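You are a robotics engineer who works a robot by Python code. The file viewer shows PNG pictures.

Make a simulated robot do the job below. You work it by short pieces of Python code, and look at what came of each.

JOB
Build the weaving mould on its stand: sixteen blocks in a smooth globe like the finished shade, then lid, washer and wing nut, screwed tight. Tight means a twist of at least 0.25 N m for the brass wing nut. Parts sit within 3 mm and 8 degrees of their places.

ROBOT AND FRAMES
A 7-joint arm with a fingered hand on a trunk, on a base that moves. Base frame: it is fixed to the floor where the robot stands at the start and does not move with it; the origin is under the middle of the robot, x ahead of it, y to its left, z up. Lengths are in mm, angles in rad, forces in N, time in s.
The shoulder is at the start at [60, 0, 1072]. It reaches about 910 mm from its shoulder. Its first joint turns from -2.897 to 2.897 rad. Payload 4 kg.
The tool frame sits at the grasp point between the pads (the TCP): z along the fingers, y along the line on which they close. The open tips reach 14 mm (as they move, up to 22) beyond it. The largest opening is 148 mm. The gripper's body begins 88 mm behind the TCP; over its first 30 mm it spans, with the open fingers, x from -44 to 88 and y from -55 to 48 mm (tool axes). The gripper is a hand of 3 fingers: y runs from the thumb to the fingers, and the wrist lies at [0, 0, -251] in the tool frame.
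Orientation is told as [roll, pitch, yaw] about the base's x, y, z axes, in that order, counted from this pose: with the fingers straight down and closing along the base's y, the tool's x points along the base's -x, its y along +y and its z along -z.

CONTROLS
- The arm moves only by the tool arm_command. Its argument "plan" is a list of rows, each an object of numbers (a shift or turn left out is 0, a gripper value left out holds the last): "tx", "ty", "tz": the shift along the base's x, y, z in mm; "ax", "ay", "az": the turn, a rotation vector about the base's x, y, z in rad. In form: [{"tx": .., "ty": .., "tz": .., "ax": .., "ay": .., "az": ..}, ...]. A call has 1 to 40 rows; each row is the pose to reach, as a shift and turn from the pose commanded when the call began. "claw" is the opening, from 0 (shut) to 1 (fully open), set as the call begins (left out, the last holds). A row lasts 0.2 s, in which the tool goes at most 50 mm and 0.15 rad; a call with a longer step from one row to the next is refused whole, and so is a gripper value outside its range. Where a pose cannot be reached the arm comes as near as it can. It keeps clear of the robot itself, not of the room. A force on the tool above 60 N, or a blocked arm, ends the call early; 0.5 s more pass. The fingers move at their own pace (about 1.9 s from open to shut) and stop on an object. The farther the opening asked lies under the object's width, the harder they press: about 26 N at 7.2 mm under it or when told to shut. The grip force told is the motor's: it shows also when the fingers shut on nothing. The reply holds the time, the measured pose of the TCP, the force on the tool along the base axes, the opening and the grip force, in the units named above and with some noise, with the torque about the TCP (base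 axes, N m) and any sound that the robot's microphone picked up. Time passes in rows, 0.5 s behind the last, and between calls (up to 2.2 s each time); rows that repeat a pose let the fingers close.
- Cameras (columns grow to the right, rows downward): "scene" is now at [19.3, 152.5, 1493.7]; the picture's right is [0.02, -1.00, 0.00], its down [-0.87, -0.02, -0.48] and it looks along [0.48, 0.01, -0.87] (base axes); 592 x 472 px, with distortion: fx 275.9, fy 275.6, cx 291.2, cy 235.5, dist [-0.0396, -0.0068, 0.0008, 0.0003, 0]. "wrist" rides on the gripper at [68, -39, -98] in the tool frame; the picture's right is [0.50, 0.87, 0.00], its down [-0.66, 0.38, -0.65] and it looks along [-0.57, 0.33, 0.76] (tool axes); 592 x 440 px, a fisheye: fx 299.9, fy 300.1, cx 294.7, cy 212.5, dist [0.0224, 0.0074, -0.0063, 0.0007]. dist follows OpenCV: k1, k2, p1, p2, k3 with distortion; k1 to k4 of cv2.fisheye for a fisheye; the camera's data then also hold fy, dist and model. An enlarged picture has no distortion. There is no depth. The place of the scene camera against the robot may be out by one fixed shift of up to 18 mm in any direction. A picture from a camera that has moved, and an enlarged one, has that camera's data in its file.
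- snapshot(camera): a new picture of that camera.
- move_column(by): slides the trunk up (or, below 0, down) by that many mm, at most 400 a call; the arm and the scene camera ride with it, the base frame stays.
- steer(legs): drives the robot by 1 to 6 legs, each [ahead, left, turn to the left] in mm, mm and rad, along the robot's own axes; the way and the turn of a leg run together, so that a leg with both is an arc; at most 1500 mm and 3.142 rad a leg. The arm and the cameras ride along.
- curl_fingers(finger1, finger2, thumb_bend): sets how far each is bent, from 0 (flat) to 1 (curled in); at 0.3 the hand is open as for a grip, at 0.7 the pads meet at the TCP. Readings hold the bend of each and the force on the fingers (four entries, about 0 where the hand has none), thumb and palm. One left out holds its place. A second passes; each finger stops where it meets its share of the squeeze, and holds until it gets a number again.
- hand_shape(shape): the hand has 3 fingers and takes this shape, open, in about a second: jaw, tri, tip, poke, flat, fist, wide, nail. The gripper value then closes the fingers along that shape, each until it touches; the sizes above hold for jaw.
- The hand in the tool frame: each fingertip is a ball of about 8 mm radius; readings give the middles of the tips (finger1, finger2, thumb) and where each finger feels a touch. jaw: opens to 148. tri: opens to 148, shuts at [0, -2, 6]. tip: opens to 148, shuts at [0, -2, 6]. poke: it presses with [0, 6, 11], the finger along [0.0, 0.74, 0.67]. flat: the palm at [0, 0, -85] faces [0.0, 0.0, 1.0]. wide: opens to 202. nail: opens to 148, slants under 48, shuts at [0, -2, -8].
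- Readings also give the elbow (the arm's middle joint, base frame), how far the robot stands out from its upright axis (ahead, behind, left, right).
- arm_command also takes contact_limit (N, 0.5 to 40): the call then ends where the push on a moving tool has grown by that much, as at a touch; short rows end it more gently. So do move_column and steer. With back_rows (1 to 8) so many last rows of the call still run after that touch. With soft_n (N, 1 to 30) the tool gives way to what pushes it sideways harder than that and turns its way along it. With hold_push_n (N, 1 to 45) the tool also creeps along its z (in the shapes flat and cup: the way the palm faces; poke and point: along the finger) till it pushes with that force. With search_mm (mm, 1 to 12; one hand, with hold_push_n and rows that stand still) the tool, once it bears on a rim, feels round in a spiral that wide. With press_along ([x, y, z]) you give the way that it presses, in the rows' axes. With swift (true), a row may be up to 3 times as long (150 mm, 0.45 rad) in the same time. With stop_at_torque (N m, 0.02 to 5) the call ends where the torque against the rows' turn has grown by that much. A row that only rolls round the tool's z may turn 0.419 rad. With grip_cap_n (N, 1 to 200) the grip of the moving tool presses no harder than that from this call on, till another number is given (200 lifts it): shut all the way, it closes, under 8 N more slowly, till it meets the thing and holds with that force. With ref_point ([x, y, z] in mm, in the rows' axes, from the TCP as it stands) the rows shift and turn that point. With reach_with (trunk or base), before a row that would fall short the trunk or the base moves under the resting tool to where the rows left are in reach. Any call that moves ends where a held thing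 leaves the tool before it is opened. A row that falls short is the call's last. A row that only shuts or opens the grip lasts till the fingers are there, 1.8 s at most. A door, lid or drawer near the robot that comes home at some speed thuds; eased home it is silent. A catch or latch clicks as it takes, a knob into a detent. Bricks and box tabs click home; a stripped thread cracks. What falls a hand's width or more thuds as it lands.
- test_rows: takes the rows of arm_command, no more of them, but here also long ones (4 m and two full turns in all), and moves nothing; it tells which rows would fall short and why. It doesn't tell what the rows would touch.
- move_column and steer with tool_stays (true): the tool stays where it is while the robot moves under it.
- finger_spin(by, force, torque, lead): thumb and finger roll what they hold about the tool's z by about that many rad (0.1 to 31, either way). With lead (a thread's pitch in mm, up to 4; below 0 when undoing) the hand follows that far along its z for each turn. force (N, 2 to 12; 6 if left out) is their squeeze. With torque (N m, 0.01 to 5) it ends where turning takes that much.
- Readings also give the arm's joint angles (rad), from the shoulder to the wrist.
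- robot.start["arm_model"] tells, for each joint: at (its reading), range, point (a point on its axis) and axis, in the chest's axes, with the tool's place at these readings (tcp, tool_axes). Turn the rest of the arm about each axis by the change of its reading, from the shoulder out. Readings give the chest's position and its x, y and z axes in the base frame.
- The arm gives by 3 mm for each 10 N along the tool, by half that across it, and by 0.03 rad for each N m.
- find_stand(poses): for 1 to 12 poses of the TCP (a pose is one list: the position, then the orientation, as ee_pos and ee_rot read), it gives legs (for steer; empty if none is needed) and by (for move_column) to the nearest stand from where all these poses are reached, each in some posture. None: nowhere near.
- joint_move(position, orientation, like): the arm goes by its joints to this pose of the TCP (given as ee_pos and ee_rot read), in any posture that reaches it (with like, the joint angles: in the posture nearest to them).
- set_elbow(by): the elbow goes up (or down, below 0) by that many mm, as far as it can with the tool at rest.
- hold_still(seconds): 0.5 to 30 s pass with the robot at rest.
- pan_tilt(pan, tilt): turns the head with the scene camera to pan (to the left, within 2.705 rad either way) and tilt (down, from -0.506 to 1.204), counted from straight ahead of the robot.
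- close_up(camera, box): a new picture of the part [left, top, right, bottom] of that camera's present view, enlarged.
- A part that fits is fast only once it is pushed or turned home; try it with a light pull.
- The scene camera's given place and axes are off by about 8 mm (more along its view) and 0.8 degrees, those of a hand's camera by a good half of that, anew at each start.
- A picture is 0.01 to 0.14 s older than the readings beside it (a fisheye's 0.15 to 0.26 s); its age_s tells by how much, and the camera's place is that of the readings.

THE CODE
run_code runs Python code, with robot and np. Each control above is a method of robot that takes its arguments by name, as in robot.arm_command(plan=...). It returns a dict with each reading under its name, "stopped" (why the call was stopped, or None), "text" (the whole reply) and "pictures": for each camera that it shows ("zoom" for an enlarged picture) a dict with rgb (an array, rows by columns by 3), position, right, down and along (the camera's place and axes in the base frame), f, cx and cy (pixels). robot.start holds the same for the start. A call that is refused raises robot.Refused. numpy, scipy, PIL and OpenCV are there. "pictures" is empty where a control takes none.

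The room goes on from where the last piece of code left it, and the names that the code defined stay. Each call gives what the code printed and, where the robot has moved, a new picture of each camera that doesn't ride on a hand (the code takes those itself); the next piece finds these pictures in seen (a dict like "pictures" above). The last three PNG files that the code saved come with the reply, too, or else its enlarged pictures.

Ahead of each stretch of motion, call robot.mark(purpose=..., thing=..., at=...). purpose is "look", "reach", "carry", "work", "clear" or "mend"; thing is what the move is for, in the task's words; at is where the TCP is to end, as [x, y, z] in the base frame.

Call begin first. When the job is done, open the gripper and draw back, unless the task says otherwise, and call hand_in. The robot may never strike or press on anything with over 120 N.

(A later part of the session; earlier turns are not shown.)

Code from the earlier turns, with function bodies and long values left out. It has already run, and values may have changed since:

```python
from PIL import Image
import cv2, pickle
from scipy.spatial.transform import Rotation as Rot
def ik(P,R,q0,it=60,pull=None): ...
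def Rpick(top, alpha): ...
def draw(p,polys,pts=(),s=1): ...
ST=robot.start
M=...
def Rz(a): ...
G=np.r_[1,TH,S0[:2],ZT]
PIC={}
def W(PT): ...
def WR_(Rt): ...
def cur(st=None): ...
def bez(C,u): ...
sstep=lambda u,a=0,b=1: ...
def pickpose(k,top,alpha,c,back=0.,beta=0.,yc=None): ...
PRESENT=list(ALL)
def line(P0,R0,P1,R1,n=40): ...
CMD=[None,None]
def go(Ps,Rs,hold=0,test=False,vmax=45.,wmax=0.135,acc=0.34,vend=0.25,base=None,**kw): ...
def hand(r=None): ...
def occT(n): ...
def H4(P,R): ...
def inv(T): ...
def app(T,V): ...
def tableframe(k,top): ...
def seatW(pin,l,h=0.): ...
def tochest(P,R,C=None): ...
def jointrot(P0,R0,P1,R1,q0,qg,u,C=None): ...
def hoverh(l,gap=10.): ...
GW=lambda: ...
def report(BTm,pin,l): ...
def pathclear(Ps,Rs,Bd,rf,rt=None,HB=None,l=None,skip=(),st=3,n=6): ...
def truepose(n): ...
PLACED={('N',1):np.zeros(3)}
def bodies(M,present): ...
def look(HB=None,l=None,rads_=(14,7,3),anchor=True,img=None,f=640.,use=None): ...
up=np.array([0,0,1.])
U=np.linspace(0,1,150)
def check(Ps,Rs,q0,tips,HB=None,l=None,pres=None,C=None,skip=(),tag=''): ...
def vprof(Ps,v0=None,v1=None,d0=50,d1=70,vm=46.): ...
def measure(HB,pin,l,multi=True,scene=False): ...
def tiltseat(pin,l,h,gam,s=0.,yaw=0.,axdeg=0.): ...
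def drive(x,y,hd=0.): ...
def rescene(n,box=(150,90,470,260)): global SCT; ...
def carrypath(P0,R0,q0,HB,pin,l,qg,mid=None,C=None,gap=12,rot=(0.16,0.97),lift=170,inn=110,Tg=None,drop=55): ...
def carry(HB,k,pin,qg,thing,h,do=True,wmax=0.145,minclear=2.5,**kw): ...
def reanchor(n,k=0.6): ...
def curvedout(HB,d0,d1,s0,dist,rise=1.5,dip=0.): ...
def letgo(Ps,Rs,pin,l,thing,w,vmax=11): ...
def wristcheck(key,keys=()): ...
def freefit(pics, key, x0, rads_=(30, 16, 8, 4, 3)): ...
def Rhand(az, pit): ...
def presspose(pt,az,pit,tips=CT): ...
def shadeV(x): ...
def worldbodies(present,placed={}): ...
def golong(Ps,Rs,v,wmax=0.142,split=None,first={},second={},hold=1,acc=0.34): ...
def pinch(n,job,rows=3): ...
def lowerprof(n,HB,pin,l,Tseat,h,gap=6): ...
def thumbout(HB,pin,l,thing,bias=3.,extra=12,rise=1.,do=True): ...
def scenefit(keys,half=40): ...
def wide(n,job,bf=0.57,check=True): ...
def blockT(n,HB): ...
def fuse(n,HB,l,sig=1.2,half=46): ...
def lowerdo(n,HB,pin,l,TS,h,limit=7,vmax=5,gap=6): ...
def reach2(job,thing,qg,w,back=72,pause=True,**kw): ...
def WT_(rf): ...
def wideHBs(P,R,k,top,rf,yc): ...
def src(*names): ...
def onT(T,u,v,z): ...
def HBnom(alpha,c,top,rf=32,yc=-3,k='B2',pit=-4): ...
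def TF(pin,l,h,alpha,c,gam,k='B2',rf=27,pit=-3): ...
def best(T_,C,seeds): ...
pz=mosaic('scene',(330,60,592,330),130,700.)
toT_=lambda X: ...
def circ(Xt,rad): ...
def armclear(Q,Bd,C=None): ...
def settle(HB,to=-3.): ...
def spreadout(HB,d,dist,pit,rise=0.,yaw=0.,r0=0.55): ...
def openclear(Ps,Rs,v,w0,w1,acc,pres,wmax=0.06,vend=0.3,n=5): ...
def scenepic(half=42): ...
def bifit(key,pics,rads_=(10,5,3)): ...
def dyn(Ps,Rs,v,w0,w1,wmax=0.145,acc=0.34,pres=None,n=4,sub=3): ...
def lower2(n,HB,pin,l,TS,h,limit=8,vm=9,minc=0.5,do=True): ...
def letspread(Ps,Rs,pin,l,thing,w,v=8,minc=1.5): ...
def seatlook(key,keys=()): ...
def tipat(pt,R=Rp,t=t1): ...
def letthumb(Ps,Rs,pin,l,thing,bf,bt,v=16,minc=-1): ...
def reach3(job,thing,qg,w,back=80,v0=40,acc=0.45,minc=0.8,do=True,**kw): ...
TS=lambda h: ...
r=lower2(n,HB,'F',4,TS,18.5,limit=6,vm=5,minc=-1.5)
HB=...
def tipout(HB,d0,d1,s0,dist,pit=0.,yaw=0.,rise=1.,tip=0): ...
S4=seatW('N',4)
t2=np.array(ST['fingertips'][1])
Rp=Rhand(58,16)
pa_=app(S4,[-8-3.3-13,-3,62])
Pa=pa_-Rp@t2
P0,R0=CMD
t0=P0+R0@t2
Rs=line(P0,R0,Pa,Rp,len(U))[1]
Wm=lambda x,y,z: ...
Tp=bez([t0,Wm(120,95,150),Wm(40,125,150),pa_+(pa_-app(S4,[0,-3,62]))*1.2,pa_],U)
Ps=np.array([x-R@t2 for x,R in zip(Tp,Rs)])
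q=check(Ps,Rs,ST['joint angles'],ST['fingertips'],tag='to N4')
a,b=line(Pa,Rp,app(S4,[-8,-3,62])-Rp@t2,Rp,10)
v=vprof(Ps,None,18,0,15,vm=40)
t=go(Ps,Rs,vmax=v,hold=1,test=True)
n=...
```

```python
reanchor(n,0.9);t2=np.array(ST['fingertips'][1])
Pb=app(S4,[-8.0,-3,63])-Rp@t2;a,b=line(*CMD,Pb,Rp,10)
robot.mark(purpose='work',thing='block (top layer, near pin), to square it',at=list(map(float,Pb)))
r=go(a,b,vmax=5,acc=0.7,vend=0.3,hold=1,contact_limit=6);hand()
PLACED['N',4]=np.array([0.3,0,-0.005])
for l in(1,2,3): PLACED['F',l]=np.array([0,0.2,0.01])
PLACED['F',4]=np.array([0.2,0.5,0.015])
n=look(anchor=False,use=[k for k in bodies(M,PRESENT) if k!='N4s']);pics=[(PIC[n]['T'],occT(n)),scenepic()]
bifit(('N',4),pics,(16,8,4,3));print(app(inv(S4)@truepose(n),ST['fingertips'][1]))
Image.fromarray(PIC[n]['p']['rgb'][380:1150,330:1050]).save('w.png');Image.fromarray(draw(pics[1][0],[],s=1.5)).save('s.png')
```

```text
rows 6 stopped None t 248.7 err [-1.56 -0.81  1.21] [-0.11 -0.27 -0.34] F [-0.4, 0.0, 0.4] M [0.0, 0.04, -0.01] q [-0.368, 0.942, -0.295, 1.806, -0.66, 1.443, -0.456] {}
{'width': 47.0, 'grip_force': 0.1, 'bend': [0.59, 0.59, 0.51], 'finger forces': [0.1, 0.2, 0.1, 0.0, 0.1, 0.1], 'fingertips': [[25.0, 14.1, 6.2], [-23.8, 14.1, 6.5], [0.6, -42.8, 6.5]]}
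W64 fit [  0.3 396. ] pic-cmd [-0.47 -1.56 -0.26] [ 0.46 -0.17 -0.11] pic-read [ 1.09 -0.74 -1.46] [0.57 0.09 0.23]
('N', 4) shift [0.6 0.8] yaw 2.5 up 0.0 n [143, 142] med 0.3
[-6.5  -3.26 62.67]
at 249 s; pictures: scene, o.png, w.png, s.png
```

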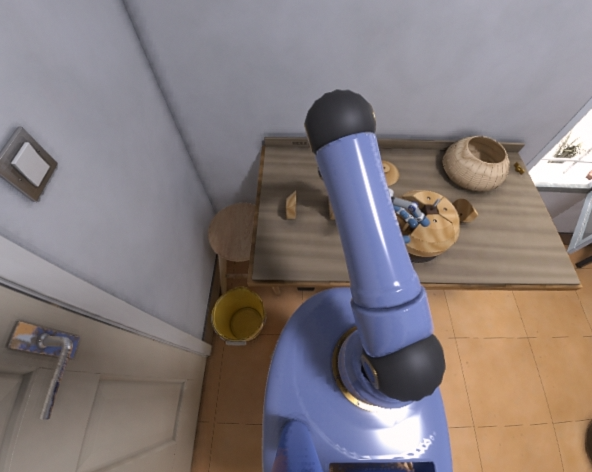

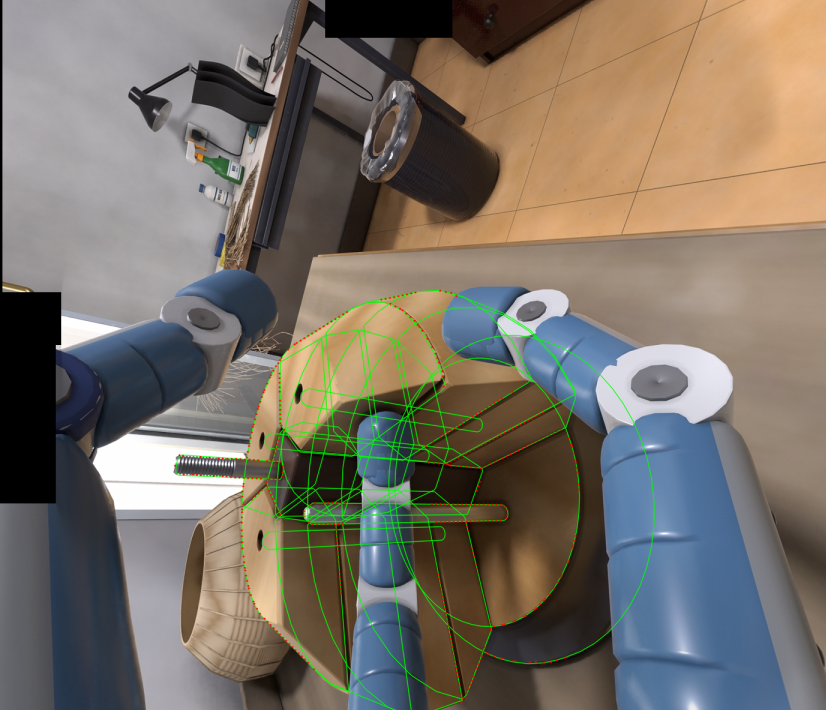

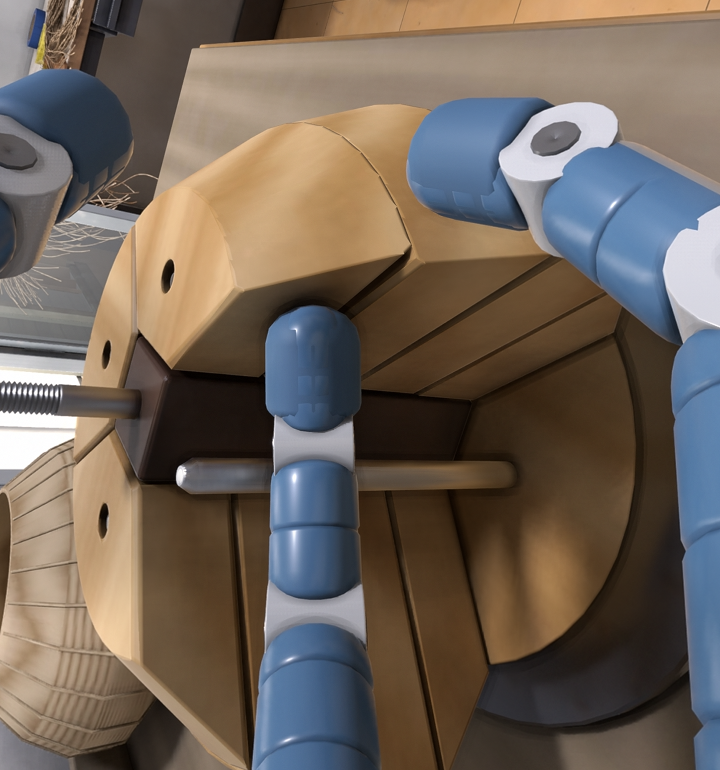

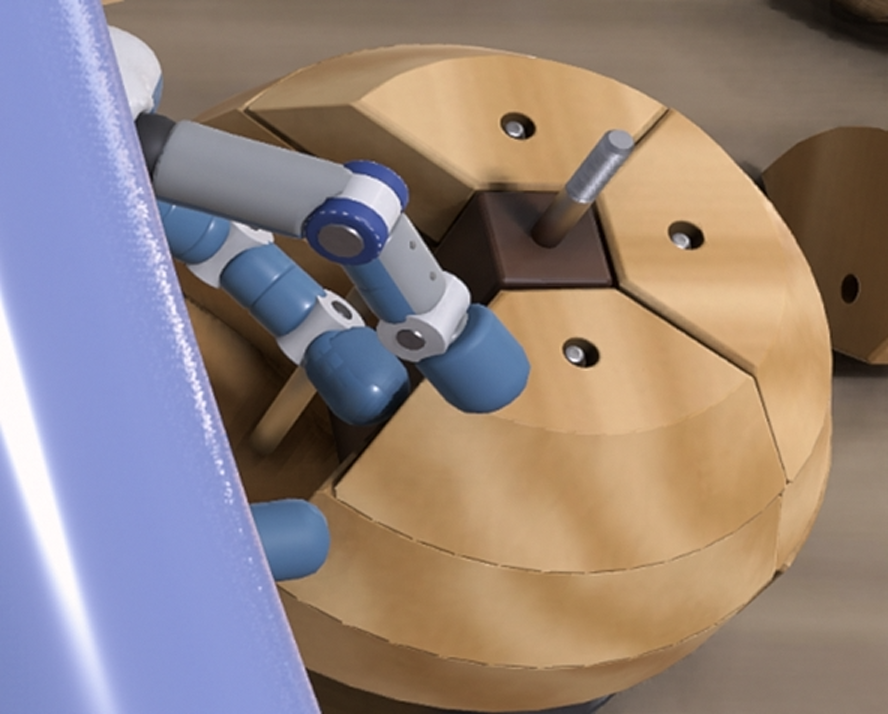

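```python
reanchor(n,0.7);PLACED['R',4]=np.array([0.4,0.5,0.03])
job=dict(k='B4',top=-1,alpha=60,c=(38,41),pin='L',yc=-4)
qB=[-0.25,1.2,0,0.9,0,1.8,-1.3];QLL=[-0.3,0.9,0,2.1,-1.5,1.5,0.]
kw=dict(out=up*70+WR_(np.eye(3))@[30,70,0],mid=W([90,270,230]),app_=100,rot=(0.08,0.8))
reach3(job,'block (bottom layer, left pin)',qB,68,do=False,v0=30,**kw)
P1,R1=pickpose('B4',-1,60,job['c'],0,0,-4);HBx=HBnom(60,(38,41),-1,rf=26,k='B4',pit=-3);pres=[k for k in PRESENT if k!='B4'];tp=WT_(26)
print([app(inv(HBx),t).round(1) for t in tp])
q,_=ik(*tochest(P1,R1),qB)
a,b=carrypath(P1,R1,q,HBx,'L',1,QLL,Tg=tiltseat('L',1,hoverh(1,13),1,0,0.7,15),lift=170,inn=70,drop=45,mid=W([20,260,250]),rot=(0.14,0.97))
q=check(a,b,q,tp,HBx,1,pres=pres,skip=('table',),tag='carry')
Tb=tiltseat('L',1,32,2,0,0.7,15)@inv(HBx);a,b=line(a[-1],b[-1],Tb[:3,3],Tb[:3,:3],20);q=check(a,b,q,tp,pres=pres,tag='lower')
old=list(CMD);CMD[:]=[a[-1],b[-1]]
a,b=spreadout(HBx,42,55,0,rise=1);check(a,b,q,[tp[0],tp[1],[0,-48,6]],pres=pres,tag='out')
CMD[:]=old
Image.fromarray(cv2.resize(pz['rgb'],None,fx=.1,fy=.1)).save('s.png')
```

```text
reach rows 17 ik 74.6 margin 0.0 q [-0.28  1.14  0.01  1.04  0.14  1.47 -1.33] arm [('B2', 63), ('wall', 82), ('trunk', 243)]
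     [('B4', (2.8, 'h31', 0.99)), ('N3s', (4.9, 'h31', 0.0)), ('N4s', (6.3, 'h31', 0.0)), ('pinL', (8.3, 'h26', 0.0)), ('table', (14.6, 'h31', 0.99))]
[('B4', (2.8, 'h15', 3.3)), ('N4s', (7.9, 'h31', 0.1)), ('N3s', (9.2, 'h31', 0.1)), ('pinL', (10.6, 'h27', 0.1)), ('table', (14.6, 'h31', 3.6))]
16 would fall short: row 8, 9, 10, 11 (row 8: joint 6 at its en
[array([ 52.6, -19.4,  19.9]), array([ 31.1, -19.4,  57.1]), array([40.1, 18.5, 37.5])]
carry rows 20 ik 0.0 margin 0.08 q [-0.76  1.05 -0.46  2.21 -1.32  1.21 -0.03] arm [('B2', 85), ('table', 107), ('trunk', 110)]
     [('N4s', (9.6, 'h10', 0.99)), ('F4s', (11.0, 'blk', 0.99)), ('stud', (11.5, 'blk', 0.99)), ('post', (11.7, 'blk', 0.99)), ('pinL', (13.1, 'blk', 0.99))]
lower rows 5 ik 0.0 margin 0.36 q [-0.71  1.31 -0.38  2.04 -1.27  1.19  0.06] arm [('table', 21), ('B2', 72), ('trunk', 110)]
     [('N1s', (5.3, 'h10', 0.9)), ('N3s', (5.3, 'h10', 0.45)), ('N2s', (5.5, 'h10', 0.6)), ('pinL', (6.3, 'h47', 0.95)), ('N4s', (8.1, 'h10', 0.15))]
out rows 4 ik 0.0 margin 0.53 q [-0.77  1.27 -0.3   1.98 -1.16  1.28 -0.02] arm [('table', 16), ('B2', 72), ('trunk', 110)]
     [('B1', (-3.6, 'h21', 0.72)), ('N1s', (5.3, 'h10', 0.0)), ('plate', (8.4, 'h10', 0.0)), ('N2s', (9.6, 'h11', 0.0)), ('pinL', (10.3, 'h47', 0.0))]
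at 249 s; pictures: scene, s.png
```

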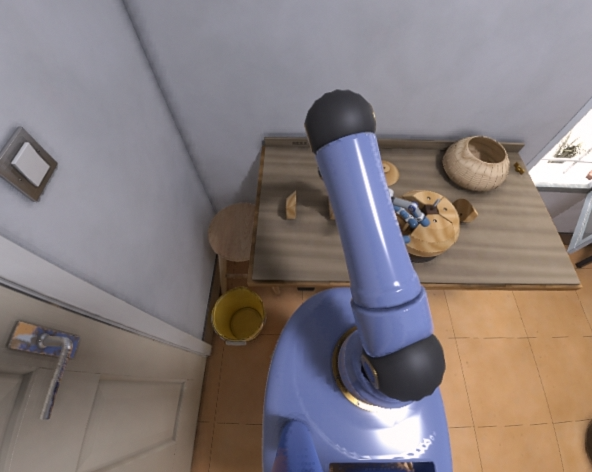

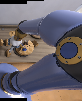

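```python
def reachpath(P0,R0,q0,k,top,alpha,c,qg,yc=None,beta=0.,out=None,mid=None,C=None,rot=(0.08,0.8),app_=130,el=None):
    P1,R1=pickpose(k,top,alpha,c,0,beta,yc);a=WR_(Rpick(top,np.radians(alpha if el is None else el)))[:,2]
    Rs,qb,e=jointrot(P0,R0,P1,R1,q0,qg,sstep(U,*rot),C)
    if e>1: print('goal not reached',e,qb)
    return bez([P0,P0+out,mid,P1-a*(app_+30),P1-a*app_,P1-a*app_*0.6,P1],U),Rs
def reach3(job,thing,qg,w,back=80,v0=40,acc=0.45,minc=0.8,do=True,**kw):
    yc=job.get('yc');Ps,Rs=reachpath(*CMD,ST['joint angles'],job['k'],job['top'],job['alpha'],job['c'],qg,yc=yc,**kw)
    check(Ps,Rs,ST['joint angles'],w/2+8,tag='reach');d=dyn(Ps,Rs,vprof(Ps,v0,22,20,60),ST['width'],w,acc=acc,n=5);print(d)
    i=int(np.argmax(np.linalg.norm(Ps-Ps[-1],axis=1)<back));a,b=Ps[:i+1],Rs[:i+1];v=vprof(a,v0,18,20,15)
    t=go(a,b,vmax=v,wmax=0.145,acc=acc,hold=1,test=True);print(t[0],t[1][:90])
    if d[0][1][0]<minc or not t[1].startswith('every row') or not do: return
    robot.mark(purpose='reach',thing=thing,at=list(map(float,Ps[-1])))
    r=go(a,b,vmax=v,wmax=0.145,acc=acc,hold=1,claw=w/148)
    if r['stopped']: return
    n=look(anchor=False)
    if np.linalg.norm(truepose(n)[:3,3]-CMD[0])>7: print('check the picture');return
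    old=CMD[0].copy();reanchor(n,0.8 if np.linalg.norm(truepose(n)[:3,3]-cur()[0])<3 else 0.3)
    a=Ps[i:]+np.outer(1-sstep(np.linspace(0,1,len(Ps)-i),0,0.4),CMD[0]-old);go(a,(line(*CMD,Ps[-1],Rs[-1],max(3,len(a)//2))[1]+[Rs[-1]]*200)[:len(a)],vmax=22,hold=1)
    n=look(anchor=False);print([app(inv(tableframe(job['k'],job['top']))@truepose(n),t).round(1) for t in ST['fingertips']]);return n
job=dict(k='B4',top=-1,alpha=62,c=(39,41),pin='L',yc=-4)
kw=dict(out=up*70+WR_(np.eye(3))@[25,70,0],mid=W([40,270,220]),app_=95,rot=(0.08,0.8),el=88)
reach3(job,'block (bottom layer, left pin)',qB,68,do=False,v0=30,**kw)
HBx=HBnom(62,(39,41),-1,rf=26,k='B4',pit=-3);Tb=tiltseat('L',1,32,2,0,0.7,15)@inv(HBx);old=list(CMD);CMD[:]=[Tb[:3,3],Tb[:3,:3]]
a,b=spreadout(HBx,32,58,3,rise=1);check(a,b,ik(*tochest(*CMD),QLL)[0],[tp[0],tp[1],[0,-48,6]],pres=pres,tag='out');CMD[:]=old
Image.fromarray(cv2.resize(pz['rgb'],None,fx=.1,fy=.1)).save('s.png')
```

```text
reach rows 17 ik 0.0 margin 0.11 q [-0.18  1.12  0.21  1.09 -0.03  1.41 -1.23] arm [('B2', 63), ('B1', 91), ('trunk', 243)]
     [('B4', (2.8, 'h31', 0.99)), ('N3s', (4.9, 'h31', 0.0)), ('N4s', (6.3, 'h31', 0.0)), ('pinL', (8.3, 'h26', 0.0)), ('table', (15.7, 'h31', 0.99))]
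[('B4', (2.8, 'h15', 3.3)), ('N4s', (7.6, 'h31', 0.1)), ('N3s', (9.0, 'h31', 0.1)), ('pinL', (10.7, 'h27', 0.1)), ('table', (15.7, 'h31', 3.6))]
15 every row is in reach
fingertips at the last pose, as now bent (base frame): [[542.0, 461.
out rows 4 ik 0.0 margin 0.42 q [-0.41  1.19  0.08  2.06 -1.43  1.59  0.12] arm [('table', 16), ('B2', 78), ('trunk', 102)]
     [('B1', (3.7, 'h21', 0.6)), ('N1s', (5.1, 'h10', 0.0)), ('plate', (8.4, 'h10', 0.0)), ('N2s', (9.6, 'h11', 0.0)), ('pinL', (10.8, 'h47', 0.0))]
at 249 s; pictures: scene, s.png
```

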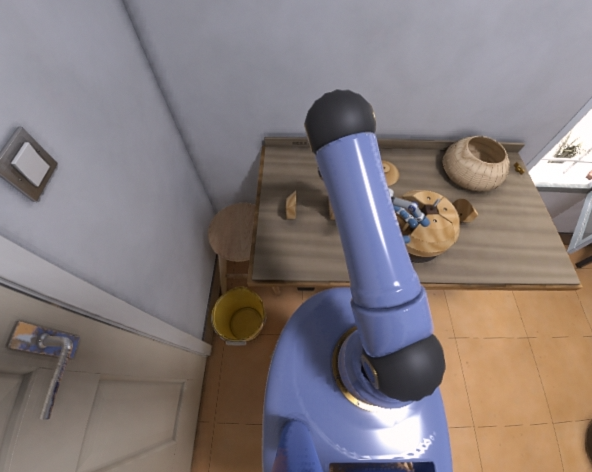

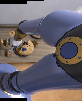

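```python
n=reach3(job,'block (bottom layer, left pin)',qB,68,v0=30,**kw)
P1,R1=pickpose('B4',-1,62,job['c'],0,0,-4)
if n and np.linalg.norm(truepose(n)[:3,3]-P1)<2.8:
    HB=wide(n,job,bf=0.605);HB=settle(HB)
```

```text
reach rows 17 ik 0.0 margin 0.11 q [-0.18  1.12  0.21  1.09 -0.03  1.41 -1.23] arm [('B2', 63), ('B1', 91), ('trunk', 243)]
     [('B4', (2.8, 'h31', 0.99)), ('N3s', (4.9, 'h31', 0.0)), ('N4s', (6.3, 'h31', 0.0)), ('pinL', (8.3, 'h26', 0.0)), ('table', (15.7, 'h31', 0.99))]
[('B4', (2.8, 'h15', 3.3)), ('N4s', (7.6, 'h31', 0.1)), ('N3s', (9.0, 'h31', 0.1)), ('pinL', (10.7, 'h27', 0.1)), ('table', (15.7, 'h31', 3.6))]
15 every row is in reach
fingertips at the last pose, as now bent (base frame): [[542.0, 461.
rows 15 stopped None t 252.0 err [ 0.96 -0.32  1.72] [-0.51  0.42  0.01] F [0.5, 0.2, -1.4] M [0.03, -0.02, 0.0] q [-0.192, 1.007, 0.209, 1.052, -0.047, 1.59, -1.176] {}
W65 fit [  0.11 174.  ] pic-cmd [-0.41  0.2   0.34] [-0.84  0.4  -0.13] pic-read [-1.37  0.52 -1.37] [-0.33 -0.03 -0.14]
rows 7 stopped None t 253.5 err [0.02 0.45 2.3 ] [0.3  0.04 0.16] F [-1.2, -0.9, 0.2] M [0.01, -0.05, -0.01] q [-0.175, 1.119, 0.223, 1.087, -0.045, 1.41, -1.225] {}
W66 fit [  0.09 159.  ] pic-cmd [0.24 0.38 1.44] [ 0.22 -0.07  0.11] pic-read [ 0.22 -0.06 -0.86] [-0.08 -0.12 -0.05]
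[array([ 58.4, -24.6,   7.8]), array([ 25.3, -25.3,  71.3]), array([42.1, 37.6, 39.4])]
before [array([ 58.4, -24.6,   7.8]), array([ 25.3, -25.3,  71.3]), array([42.1, 37.6, 39.4])]
{'width': 30.1, 'grip_force': 22.3, 'bend': [0.58, 0.58, 0.66], 'finger forces': [10.8, 11.4, 0.0, 0.0, 22.2, 0.0], 'fingertips': [[25.1, 17.4, 6.7], [-24.3, 16.1, 7.1], [0.0, -20.8, 8.1]], 'touch': [[25.1, 12.1, 7.3], [-23.8, 12.5, 6.6], [-0.1, -16.0, 8.2]]}
inhand 185 / 198 shift [ 0.63  2.15 -0.55] turn (pitch,yaw,roll) [ 0.27  0.14 -0.23]
(np.float64(0.3), np.float64(-0.2)) [array([ 52.6, -18.1,  17.1]), array([ 29.2, -16.6,  60.7]), array([39.6, 20.2, 38.5])]
at 255 s; pictures: scene, o.png, w.png
```

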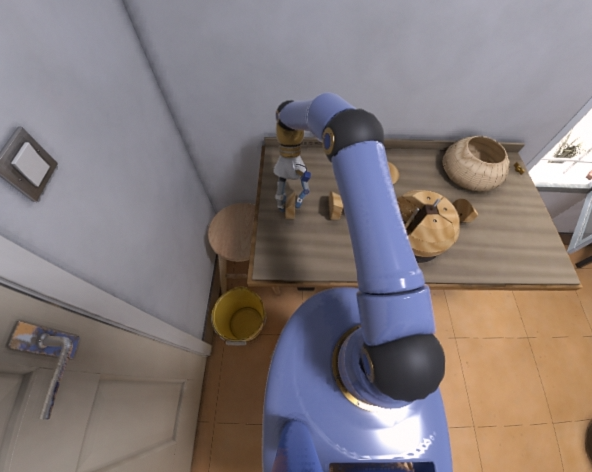

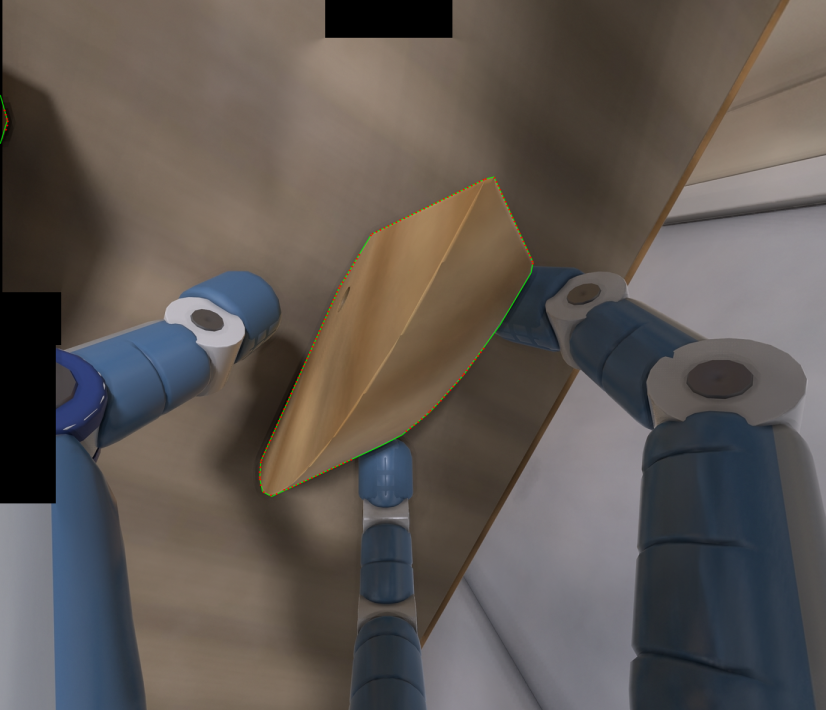

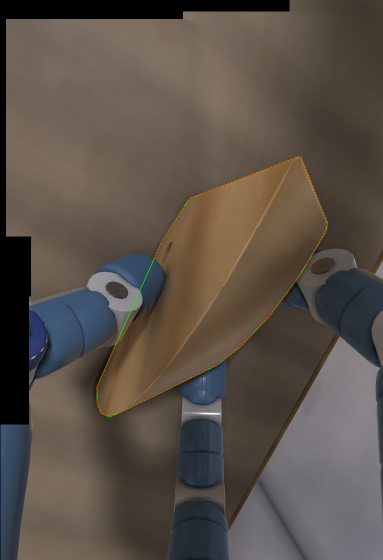

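```python
ck=dict(Tg=tiltseat('L',1,hoverh(1,12),0.5,0.1,0.8,15),lift=110,inn=70,drop=45,mid=W([-10,270,250]),rot=(0.10,0.97))
ok=carry(HB,'B4','L',QLL,'block (bottom layer, left pin)',32,**ck)
if ok:
    n,HB=measure(HB,'L',1,multi=True);fuse(n,HB,1);report(blockT(n,HB),'L',1)
```

```text
carry rows 19 ik 0.0 margin 0.17 q [-0.64  1.01 -0.33  2.23 -1.43  1.33  0.04] arm [('B2', 92), ('table', 107), ('trunk', 100)]
     [('N4s', (7.9, 'h11', 0.99)), ('F4s', (10.2, 'blk', 0.99)), ('post', (10.9, 'blk', 0.99)), ('stud', (11.6, 'blk', 0.99)), ('pinL', (12.1, 'blk', 0.99))]
21 every row is in reach
fingertips at the last pose, as now bent (base frame): [[559.0, 116.0, 904.0], True
rows 21 stopped None t 259.2 err [ 1.28 -1.03  0.55] [-0.01  0.23 -0.22] F [0.7, 0.6, -0.6] M [0.04, 0.05, 0.03] q [-0.653, 1.011, -0.342, 2.231, -1.422, 1.316, 0.028] {}
{'width': 29.6, 'grip_force': 23.0, 'bend': [0.59, 0.59, 0.65], 'finger forces': [11.5, 11.5, 0.1, 0.0, 22.3, 0.0], 'fingertips': [[24.0, 14.9, 5.9], [-23.0, 16.5, 5.2], [-0.5, -21.7, 8.9]], 'touch': [[24.1, 9.9, 6.0], [-23.6, 9.5, 7.3], [0.0, -17.8, 8.9]]}
inhand 176 / 189 shift [-0.09 -1.7  -0.18] turn (pitch,yaw,roll) [-2.27  0.7  -0.15]
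W67 fit [  0.35 251.  ] pic-cmd [ 1.56 -0.67 -0.72] [0.23 0.24 0.08] pic-read [ 0.29  0.36 -1.27] pitch (np.float64(-5.3), np.float64(-0.3)) tips [array([ 51.5, -18.9,  17.8]), array([ 30.7, -20.3,  59.9]), array([40.9, 18. , 39.6])]
hole offset [  0.85  -0.09 121.79] turn [2.9  1.09 0.18]
fuse shift [ 0.08  0.26 -0.01] turn [-0.39 -0.03  0.05] cam [0.01 0.02 0.  ] pts 82 120 med 0.08
hole offset [  0.95   0.07 121.87] turn [2.51 1.06 0.23]
at 259 s; pictures: scene, o.png, s.png
```

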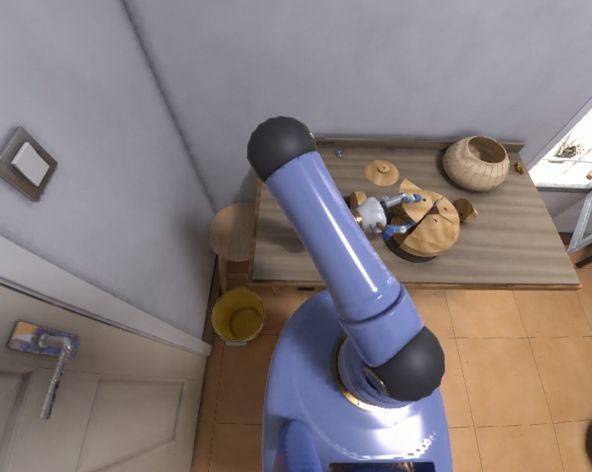

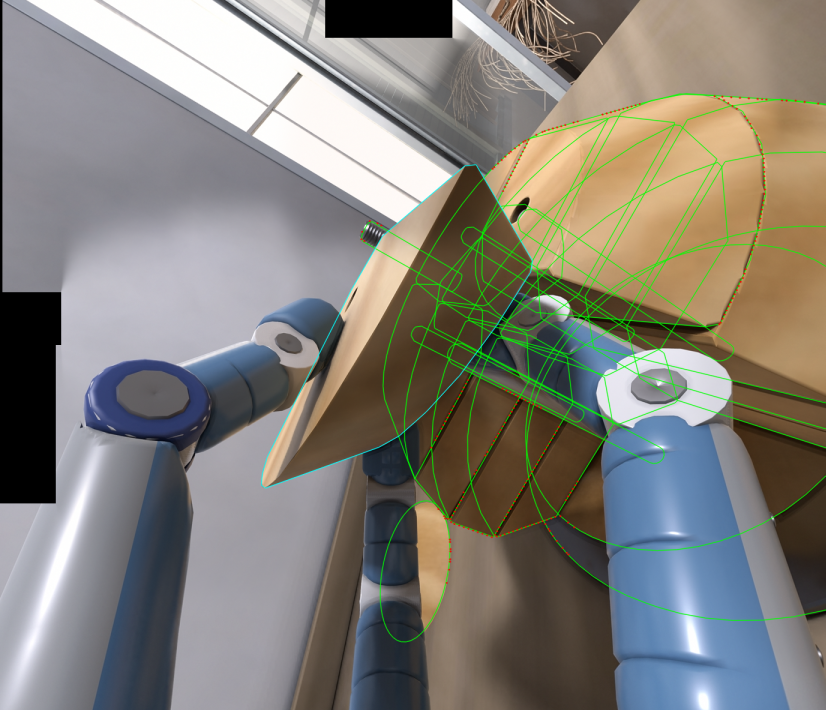

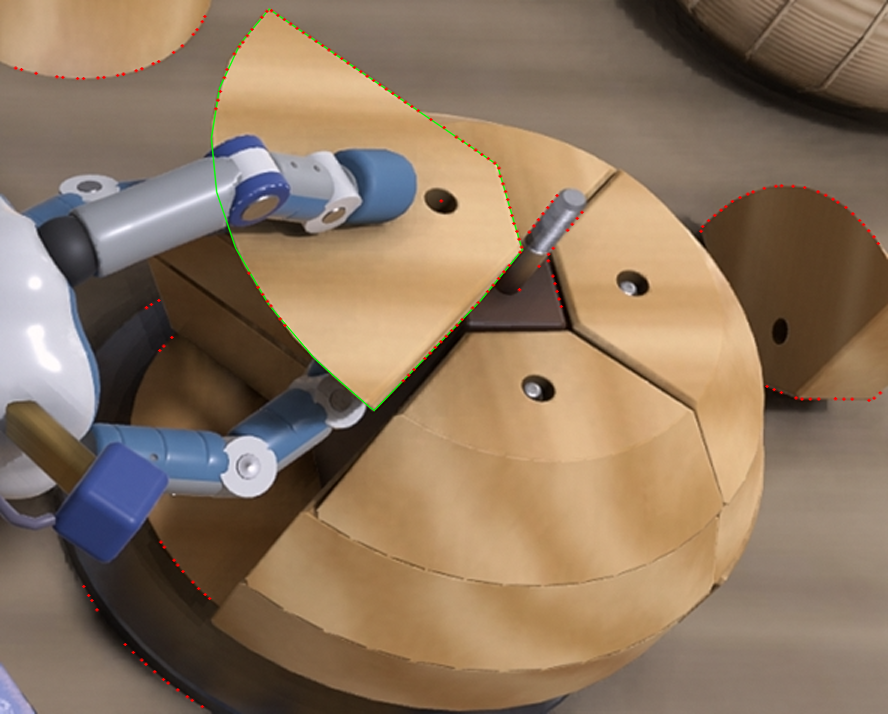

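```python
TS=lambda h:tiltseat('L',1,h,np.interp(h,[26,55,110],[4.8,1,0.5]),np.interp(h,[26,55],[1.1,0.3]),np.interp(h,[26,60,90],[0.5,0.7,1.0]),17)
r=lower2(n,HB,'L',1,TS,26,limit=8,vm=7,minc=1.5)
if r:
    n,HB=measure(HB,'L',1,multi=False)
```

```text
lower rows 5 ik 0.0 margin 0.33 q [-0.61  1.28 -0.27  2.07 -1.39  1.29  0.15] arm [('table', 16), ('B2', 82), ('trunk', 95)]
     [('N3s', (2.6, 'h10', 0.36)), ('N2s', (2.9, 'h10', 0.57)), ('N1s', (3.5, 'h10', 0.85)), ('plate', (5.1, 'h10', 0.99)), ('N4s', (5.4, 'h10', 0.2))]
18 every row is in reach
fingertips at the  ('N3s', (2.6, 'h10', 0.36))
rows 18 stopped None t 263.6 err [ 0.3  -0.4   0.27] [-0.4  -0.16 -0.06] F [-0.4, -0.2, 1.1] M [-0.1, -0.01, 0.01] q [-0.616, 1.279, -0.276, 2.061, -1.386, 1.29, 0.138] {}
{'width': 29.3, 'grip_force': 22.5, 'bend': [0.59, 0.59, 0.65], 'finger forces': [10.6, 11.3, 0.0, 0.0, 22.8, 0.0], 'fingertips': [[23.6, 15.4, 5.2], [-23.3, 15.0, 6.1], [0.4, -22.7, 8.9]], 'touch': [[22.8, 10.3, 6.5], [-22.7, 10.6, 7.4], [-0.1, -18.4, 9.1]]}
inhand 159 / 177 shift [ 0.1  -0.32 -0.08] turn (pitch,yaw,roll) [ 1.01  0.26 -0.46]
W68 fit [  0.54 496.  ] pic-cmd [ 1.46 -0.29  0.53] [-0.27 -0.18  0.04] pic-read [1.16 0.11 0.26] pitch (np.float64(-4.3), np.float64(-0.8)) tips [array([ 51.9, -19.9,  18.7]), array([ 30.1, -18.8,  60.2]), array([41. , 18.6, 38.6])]
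hole offset [-0.31  0.93 28.21] turn [3.29 1.27 0.12]
at 264 s; pictures: scene, o.png
```

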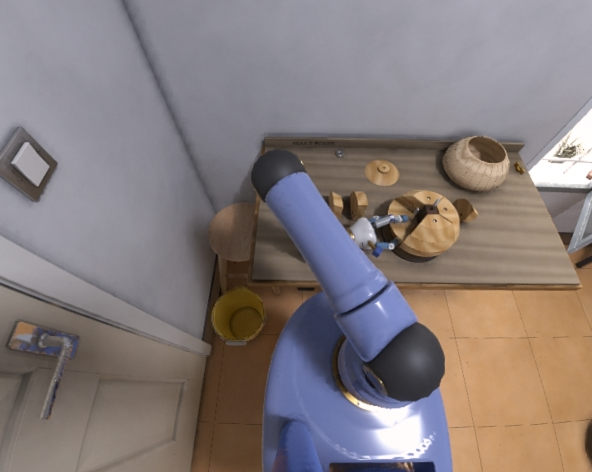

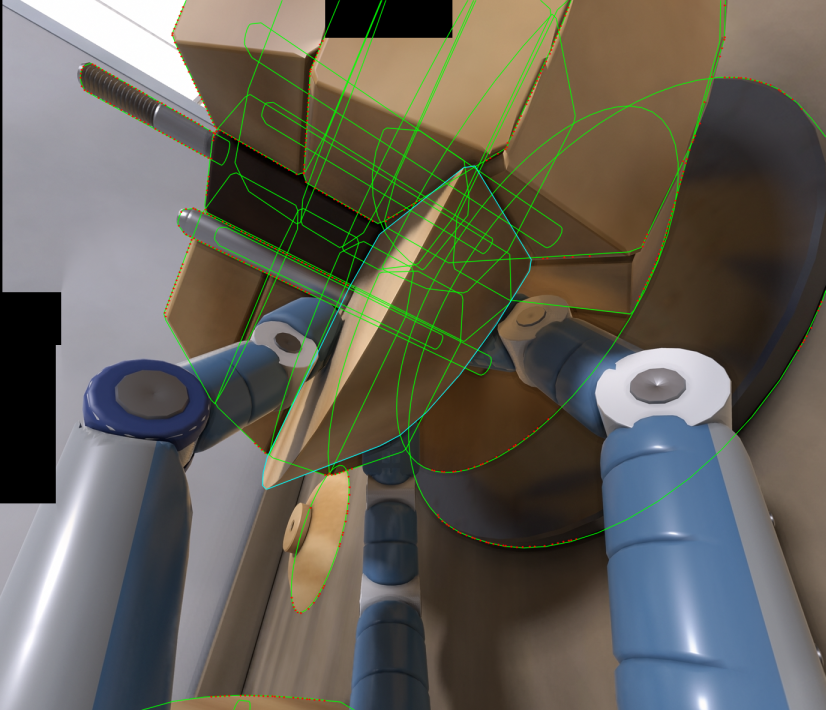

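```python
reanchor(n,0.6)
Ps,Rs=spreadout(HB,31,62,3,rise=0);check(Ps,Rs,ST['joint angles'],[*ST['fingertips'][:2],[0,-48,6]],tag='out')
print([app(inv(seatW('L',1))@H4(Ps[-1],Rs[-1]),t).round() for t in ST['fingertips']])
if letthumb(Ps,Rs,'L',1,'block (bottom layer, left pin)',(0.59,0.59),0.51,v=20,minc=1): n=seatlook(('L',1))
```

```text
out rows 4 ik 0.0 margin 0.5 q [-0.69  1.21 -0.18  2.07 -1.28  1.33  0.09] arm [('table', 15), ('B2', 81), ('trunk', 98)]
     [('B1', (3.7, 'h21', 0.54)), ('N1s', (4.5, 'h10', 0.0)), ('plate', (4.9, 'h10', 0.0)), ('pinL', (11.3, 'h47', 0.0)), ('N2s', (11.4, 'h12', 0.0))]
[array([107.,   9.,  51.]), array([85., 10., 92.]), array([92., 48., 69.])]
7 every row is in reach
fingerti [('B1', (3.7, 'h21', 0.54)), ('N1s', (4.5, 'h10', 0.0)), ('plate', (4.9, 'h10', 0.0))]
{'width': 53.2, 'grip_force': 0.6, 'bend': [0.6, 0.61, 0.51], 'finger forces': [0.4, 0.3, 0.1, 0.0, 0.0, 0.0], 'fingertips': [[20.4, 16.4, 5.9], [-17.6, 18.9, 6.8], [-0.1, -48.8, 8.2]], 'touch': [[21.3, 9.5, 6.6], [-18.1, 10.9, 6.1], None]}
rows 7 stopped stopped in row 4: the held thing left the tool; the commanded pose is now the measured one t 266.1 err [ 21.71 -38.47   0.35] [-1.74 -0.94  0.13] F [-1.0, 1.4, -0.6] M [-0.02, 0.03, 0.0] q [-0.641, 1.251, -0.248, 2.073, -1.358, 1.293, 0.124] {}
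W69 fit [  0.51 486.  ] pic-cmd [ 0.01 -0.14 -2.19] [0.22 0.04 0.01] pic-read [ 0.01 -0.14 -2.19] [0.22 0.04 0.01]
('L', 1) shift [1.2 2.2] yaw -0.6 up 2.1 n [79, 7] med 0.53
at 266 s; pictures: scene, o.png, s.png
```

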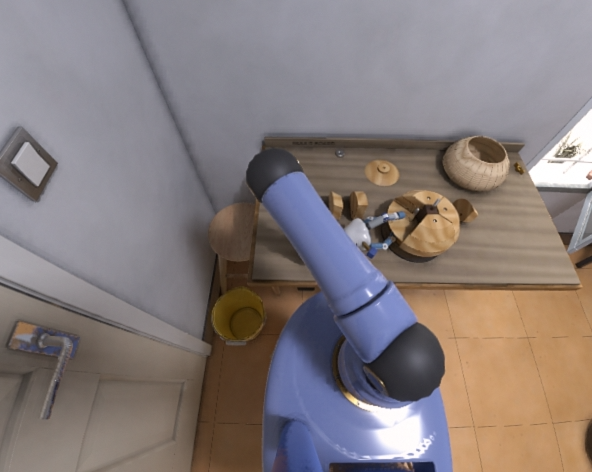

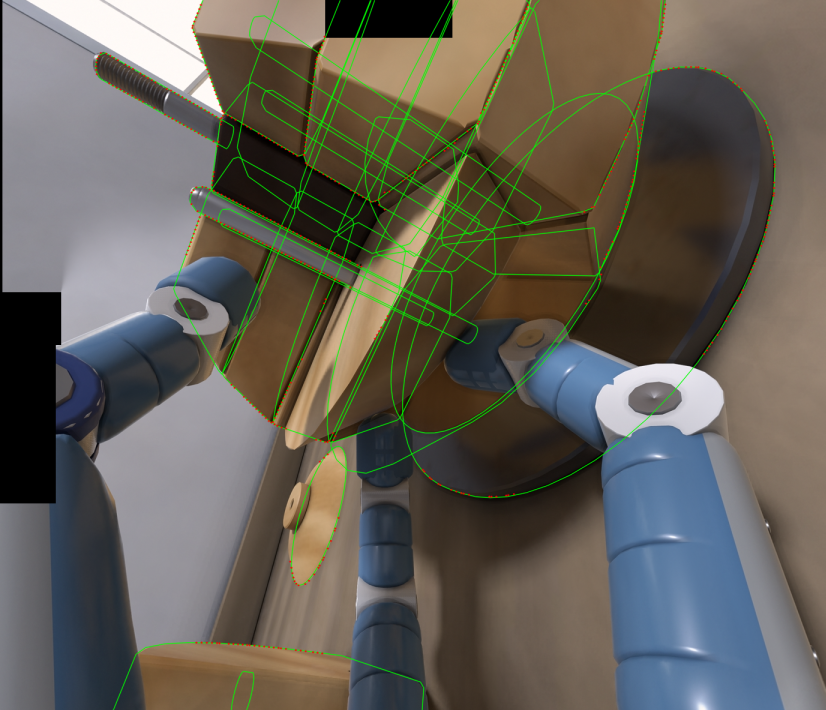

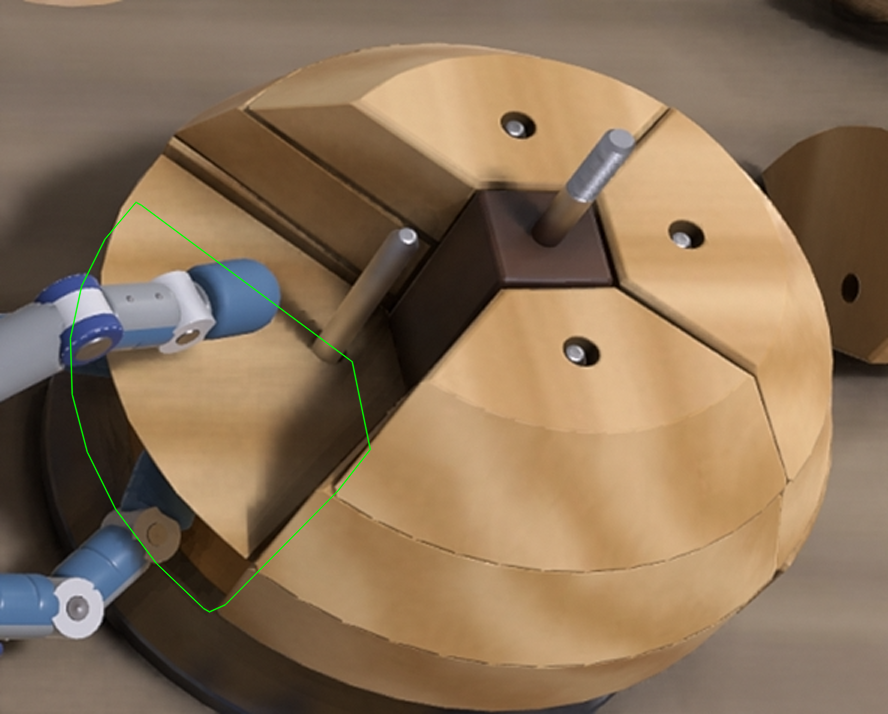

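```python
Pend,Rend=Ps[-1],Rs[-1];PRESENT.remove(('L',1));PLACED['L',1]=np.zeros(3)
CMD[:]=cur();reanchor(n,0.5)
Ps,Rs=line(*CMD,Pend+(Pend-CMD[0])*0.05+WR_(np.eye(3))@[-2,0,0],Rend,40)
print(pathclear(Ps,Rs,worldbodies(PRESENT),31,n=3))
t=go(Ps,Rs,vmax=20,acc=0.45,vend=0.4,hold=1,test=True)
if t[1].startswith('every row'):
    go(Ps,Rs,vmax=20,acc=0.45,vend=0.4,hold=1,claw=46/148);hand();PRESENT.append(('L',1));n=seatlook(('L',1))
```

```text
[('B1', (3.2, 'h21', 0.3)), ('N1s', (11.6, 'h10', 0.0)), ('plate', (12.0, 'h12', 0.0))]
rows 5 stopped None t 267.5 err [-2.28  2.15  2.21] [-0.22  0.09  0.03] F [0.7, -0.3, -0.9] M [0.02, -0.02, -0.03] q [-0.702, 1.208, -0.173, 2.068, -1.264, 1.339, 0.08] {}
{'width': 45.9, 'grip_force': 0.0, 'bend': [0.57, 0.58, 0.58], 'finger forces': [0.0, 0.1, 0.0, 0.0, 0.0, 0.0], 'fingertips': [[27.1, 15.4, 6.7], [-27.9, 14.9, 6.8], [-0.2, -31.4, 5.7]]}
W70 fit [  0.43 515.  ] pic-cmd [-0.58  0.99 -0.11] [-0.15 -0.03  0.22] pic-read [ 1.7  -1.16 -2.32] [ 0.07 -0.12  0.19]
('L', 1) shift [0.1 0.3] yaw 0.4 up 0.4 n [177, 92] med 0.32
at 268 s; pictures: scene, o.png, s.png
```

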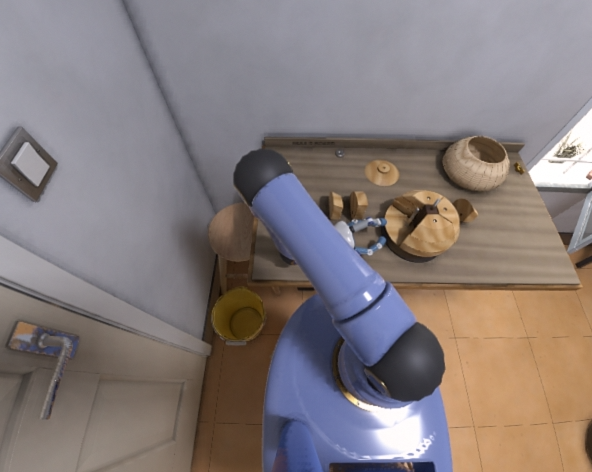

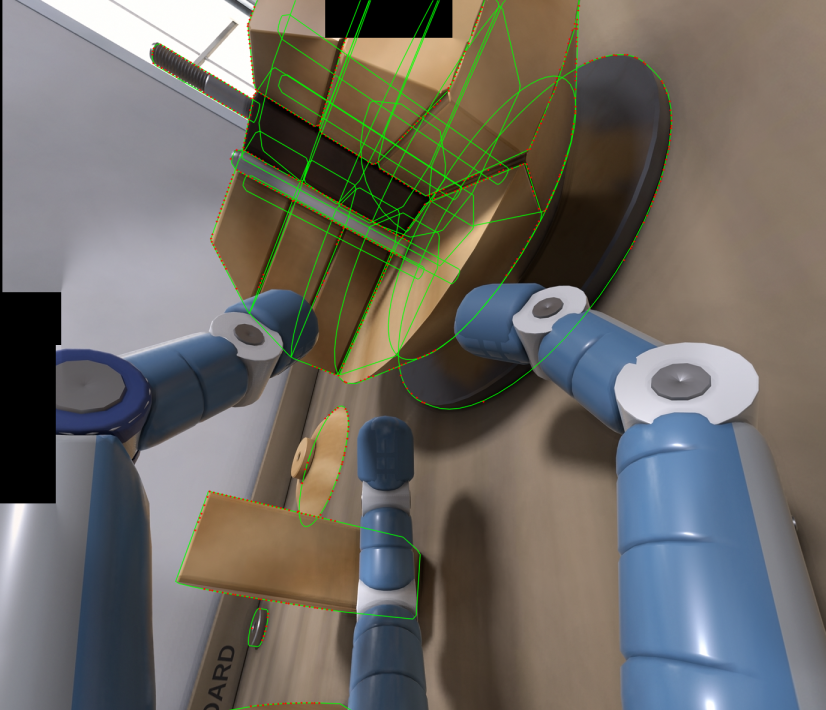

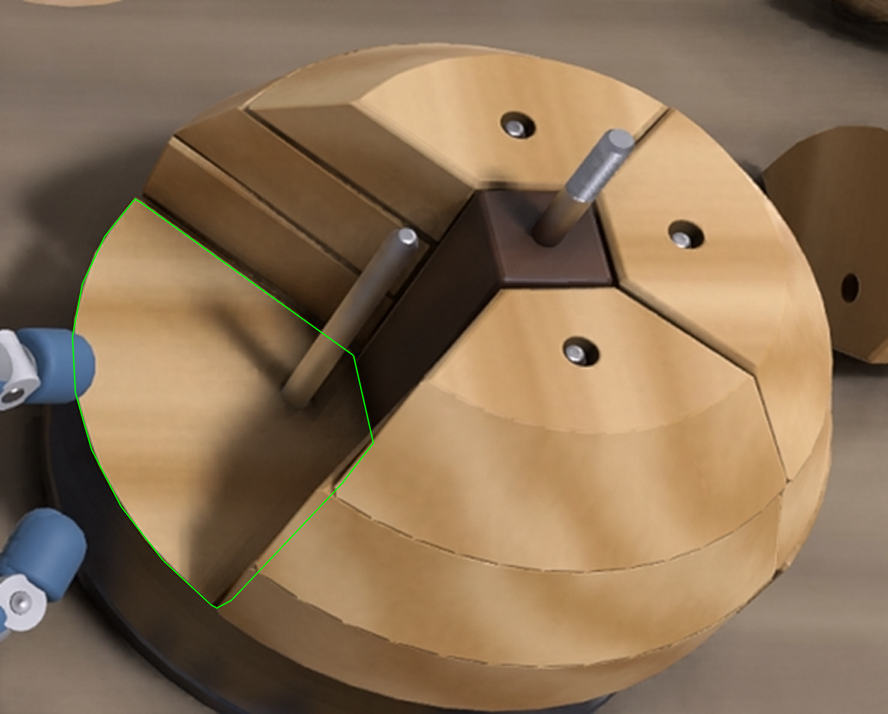

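```python
reanchor(n,0.7)
job=dict(k='B1',top=-1,alpha=60,c=(47,49),pin='L',yc=-4)
qB=[0.05,1.0,0,1.3,0,1.4,-1.5]
kw=dict(out=up*130+WR_(np.eye(3))@[-15,25,0],mid=W([20,160,210]),app_=90,rot=(0.06,0.8),el=85)
reach3(job,'block (second layer, left pin)',qB,68,do=False,v0=35,**kw)
P1,R1=pickpose('B1',-1,60,job['c'],0,0,-4);HBx=HBnom(60,(46,47),-1,rf=27,k='B1',pit=-4);pres=[k for k in PRESENT if k!='B1'];tp=WT_(27)
print([app(inv(HBx),t).round(1) for t in tp])
q,_=ik(*tochest(P1,R1),qB)
a,b=carrypath(P1,R1,q,HBx,'L',2,QLL,Tg=tiltseat('L',2,hoverh(2,13),1,0,0.7,15),lift=130,inn=60,drop=45,mid=W([10,160,240]),rot=(0.16,0.97))
q=check(a,b,q,tp,HBx,2,pres=pres,skip=('table',),tag='carry')
Tb=tiltseat('L',2,25,4,0,0.7,15)@inv(HBx);a,b=line(a[-1],b[-1],Tb[:3,3],Tb[:3,:3],20);q=check(a,b,q,tp,pres=pres,tag='lower')
old=list(CMD);CMD[:]=[a[-1],b[-1]]
a,b=spreadout(HBx,42,52,2,rise=1);check(a,b,q,33,pres=pres,tag='out')
CMD[:]=old
Image.fromarray(cv2.resize(pz['rgb'],None,fx=.1,fy=.1)).save('s.png')
```

```text
reach rows 20 ik 0.0 margin 0.19 q [ 0.16  1.08  0.2   1.16 -0.18  1.44 -1.51] arm [('table', 28), ('wall', 101), ('trunk', 107)]
     [('B1', (2.8, 'h31', 0.99)), ('B2', (13.8, 'h10', 0.99)), ('L1s', (17.3, 'h15', 0.0)), ('table', (19.7, 'h51', 0.0)), ('N1s', (37.5, 'h15', 0.0))]
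[('B1', (2.8, 'h31', 3.5)), ('B2', (13.8, 'h10', 4.0)), ('L1s', (15.9, 'h15', 0.1)), ('table', (22.6, 'h31', 4.0)), ('N2s', (37.4, 'h15', 0.1))]
18 every row is in reach
fingertips at the last pose, as now bent (base frame): [[602.0, 275.
[array([ 58.8, -19.4,  27. ]), array([ 36.4, -19.4,  65.7]), array([46.4, 18.5, 45.6])]
carry rows 21 ik 0.0 margin 0.17 q [-0.76  1.06 -0.43  2.18 -1.3   1.25 -0.04] arm [('B2', 86), ('table', 104), ('trunk', 114)]
     [('F4s', (11.0, 'blk', 0.99)), ('stud', (11.1, 'blk', 0.99)), ('post', (11.2, 'blk', 0.99)), ('N4s', (11.8, 'blk', 0.99)), ('B2', (16.2, 'h9', 0.0))]
lower rows 4 ik 0.0 margin 0.38 q [-0.71  1.22 -0.37  2.08 -1.28  1.2   0.03] arm [('table', 46), ('B2', 74), ('trunk', 114)]
     [('L1s', (0.7, 'h7', 0.95)), ('N3s', (12.8, 'h10', 0.45)), ('N2s', (13.0, 'h10', 0.75)), ('pinL', (14.9, 'h47', 0.95)), ('N4s', (15.7, 'h10', 0.15))]
out rows 3 ik 0.0 margin 0.48 q [-0.77  1.16 -0.29  2.05 -1.18  1.27 -0.05] arm [('table', 43), ('B2', 74), ('trunk', 114)]
     [('L1s', (0.6, 'h8', 0.0)), ('N2s', (10.1, 'h10', 0.0)), ('N1s', (14.0, 'h10', 0.0)), ('N3s', (15.7, 'h13', 0.0)), ('pinL', (19.5, 'h47', 0.0))]
at 268 s; pictures: scene, s.png
```

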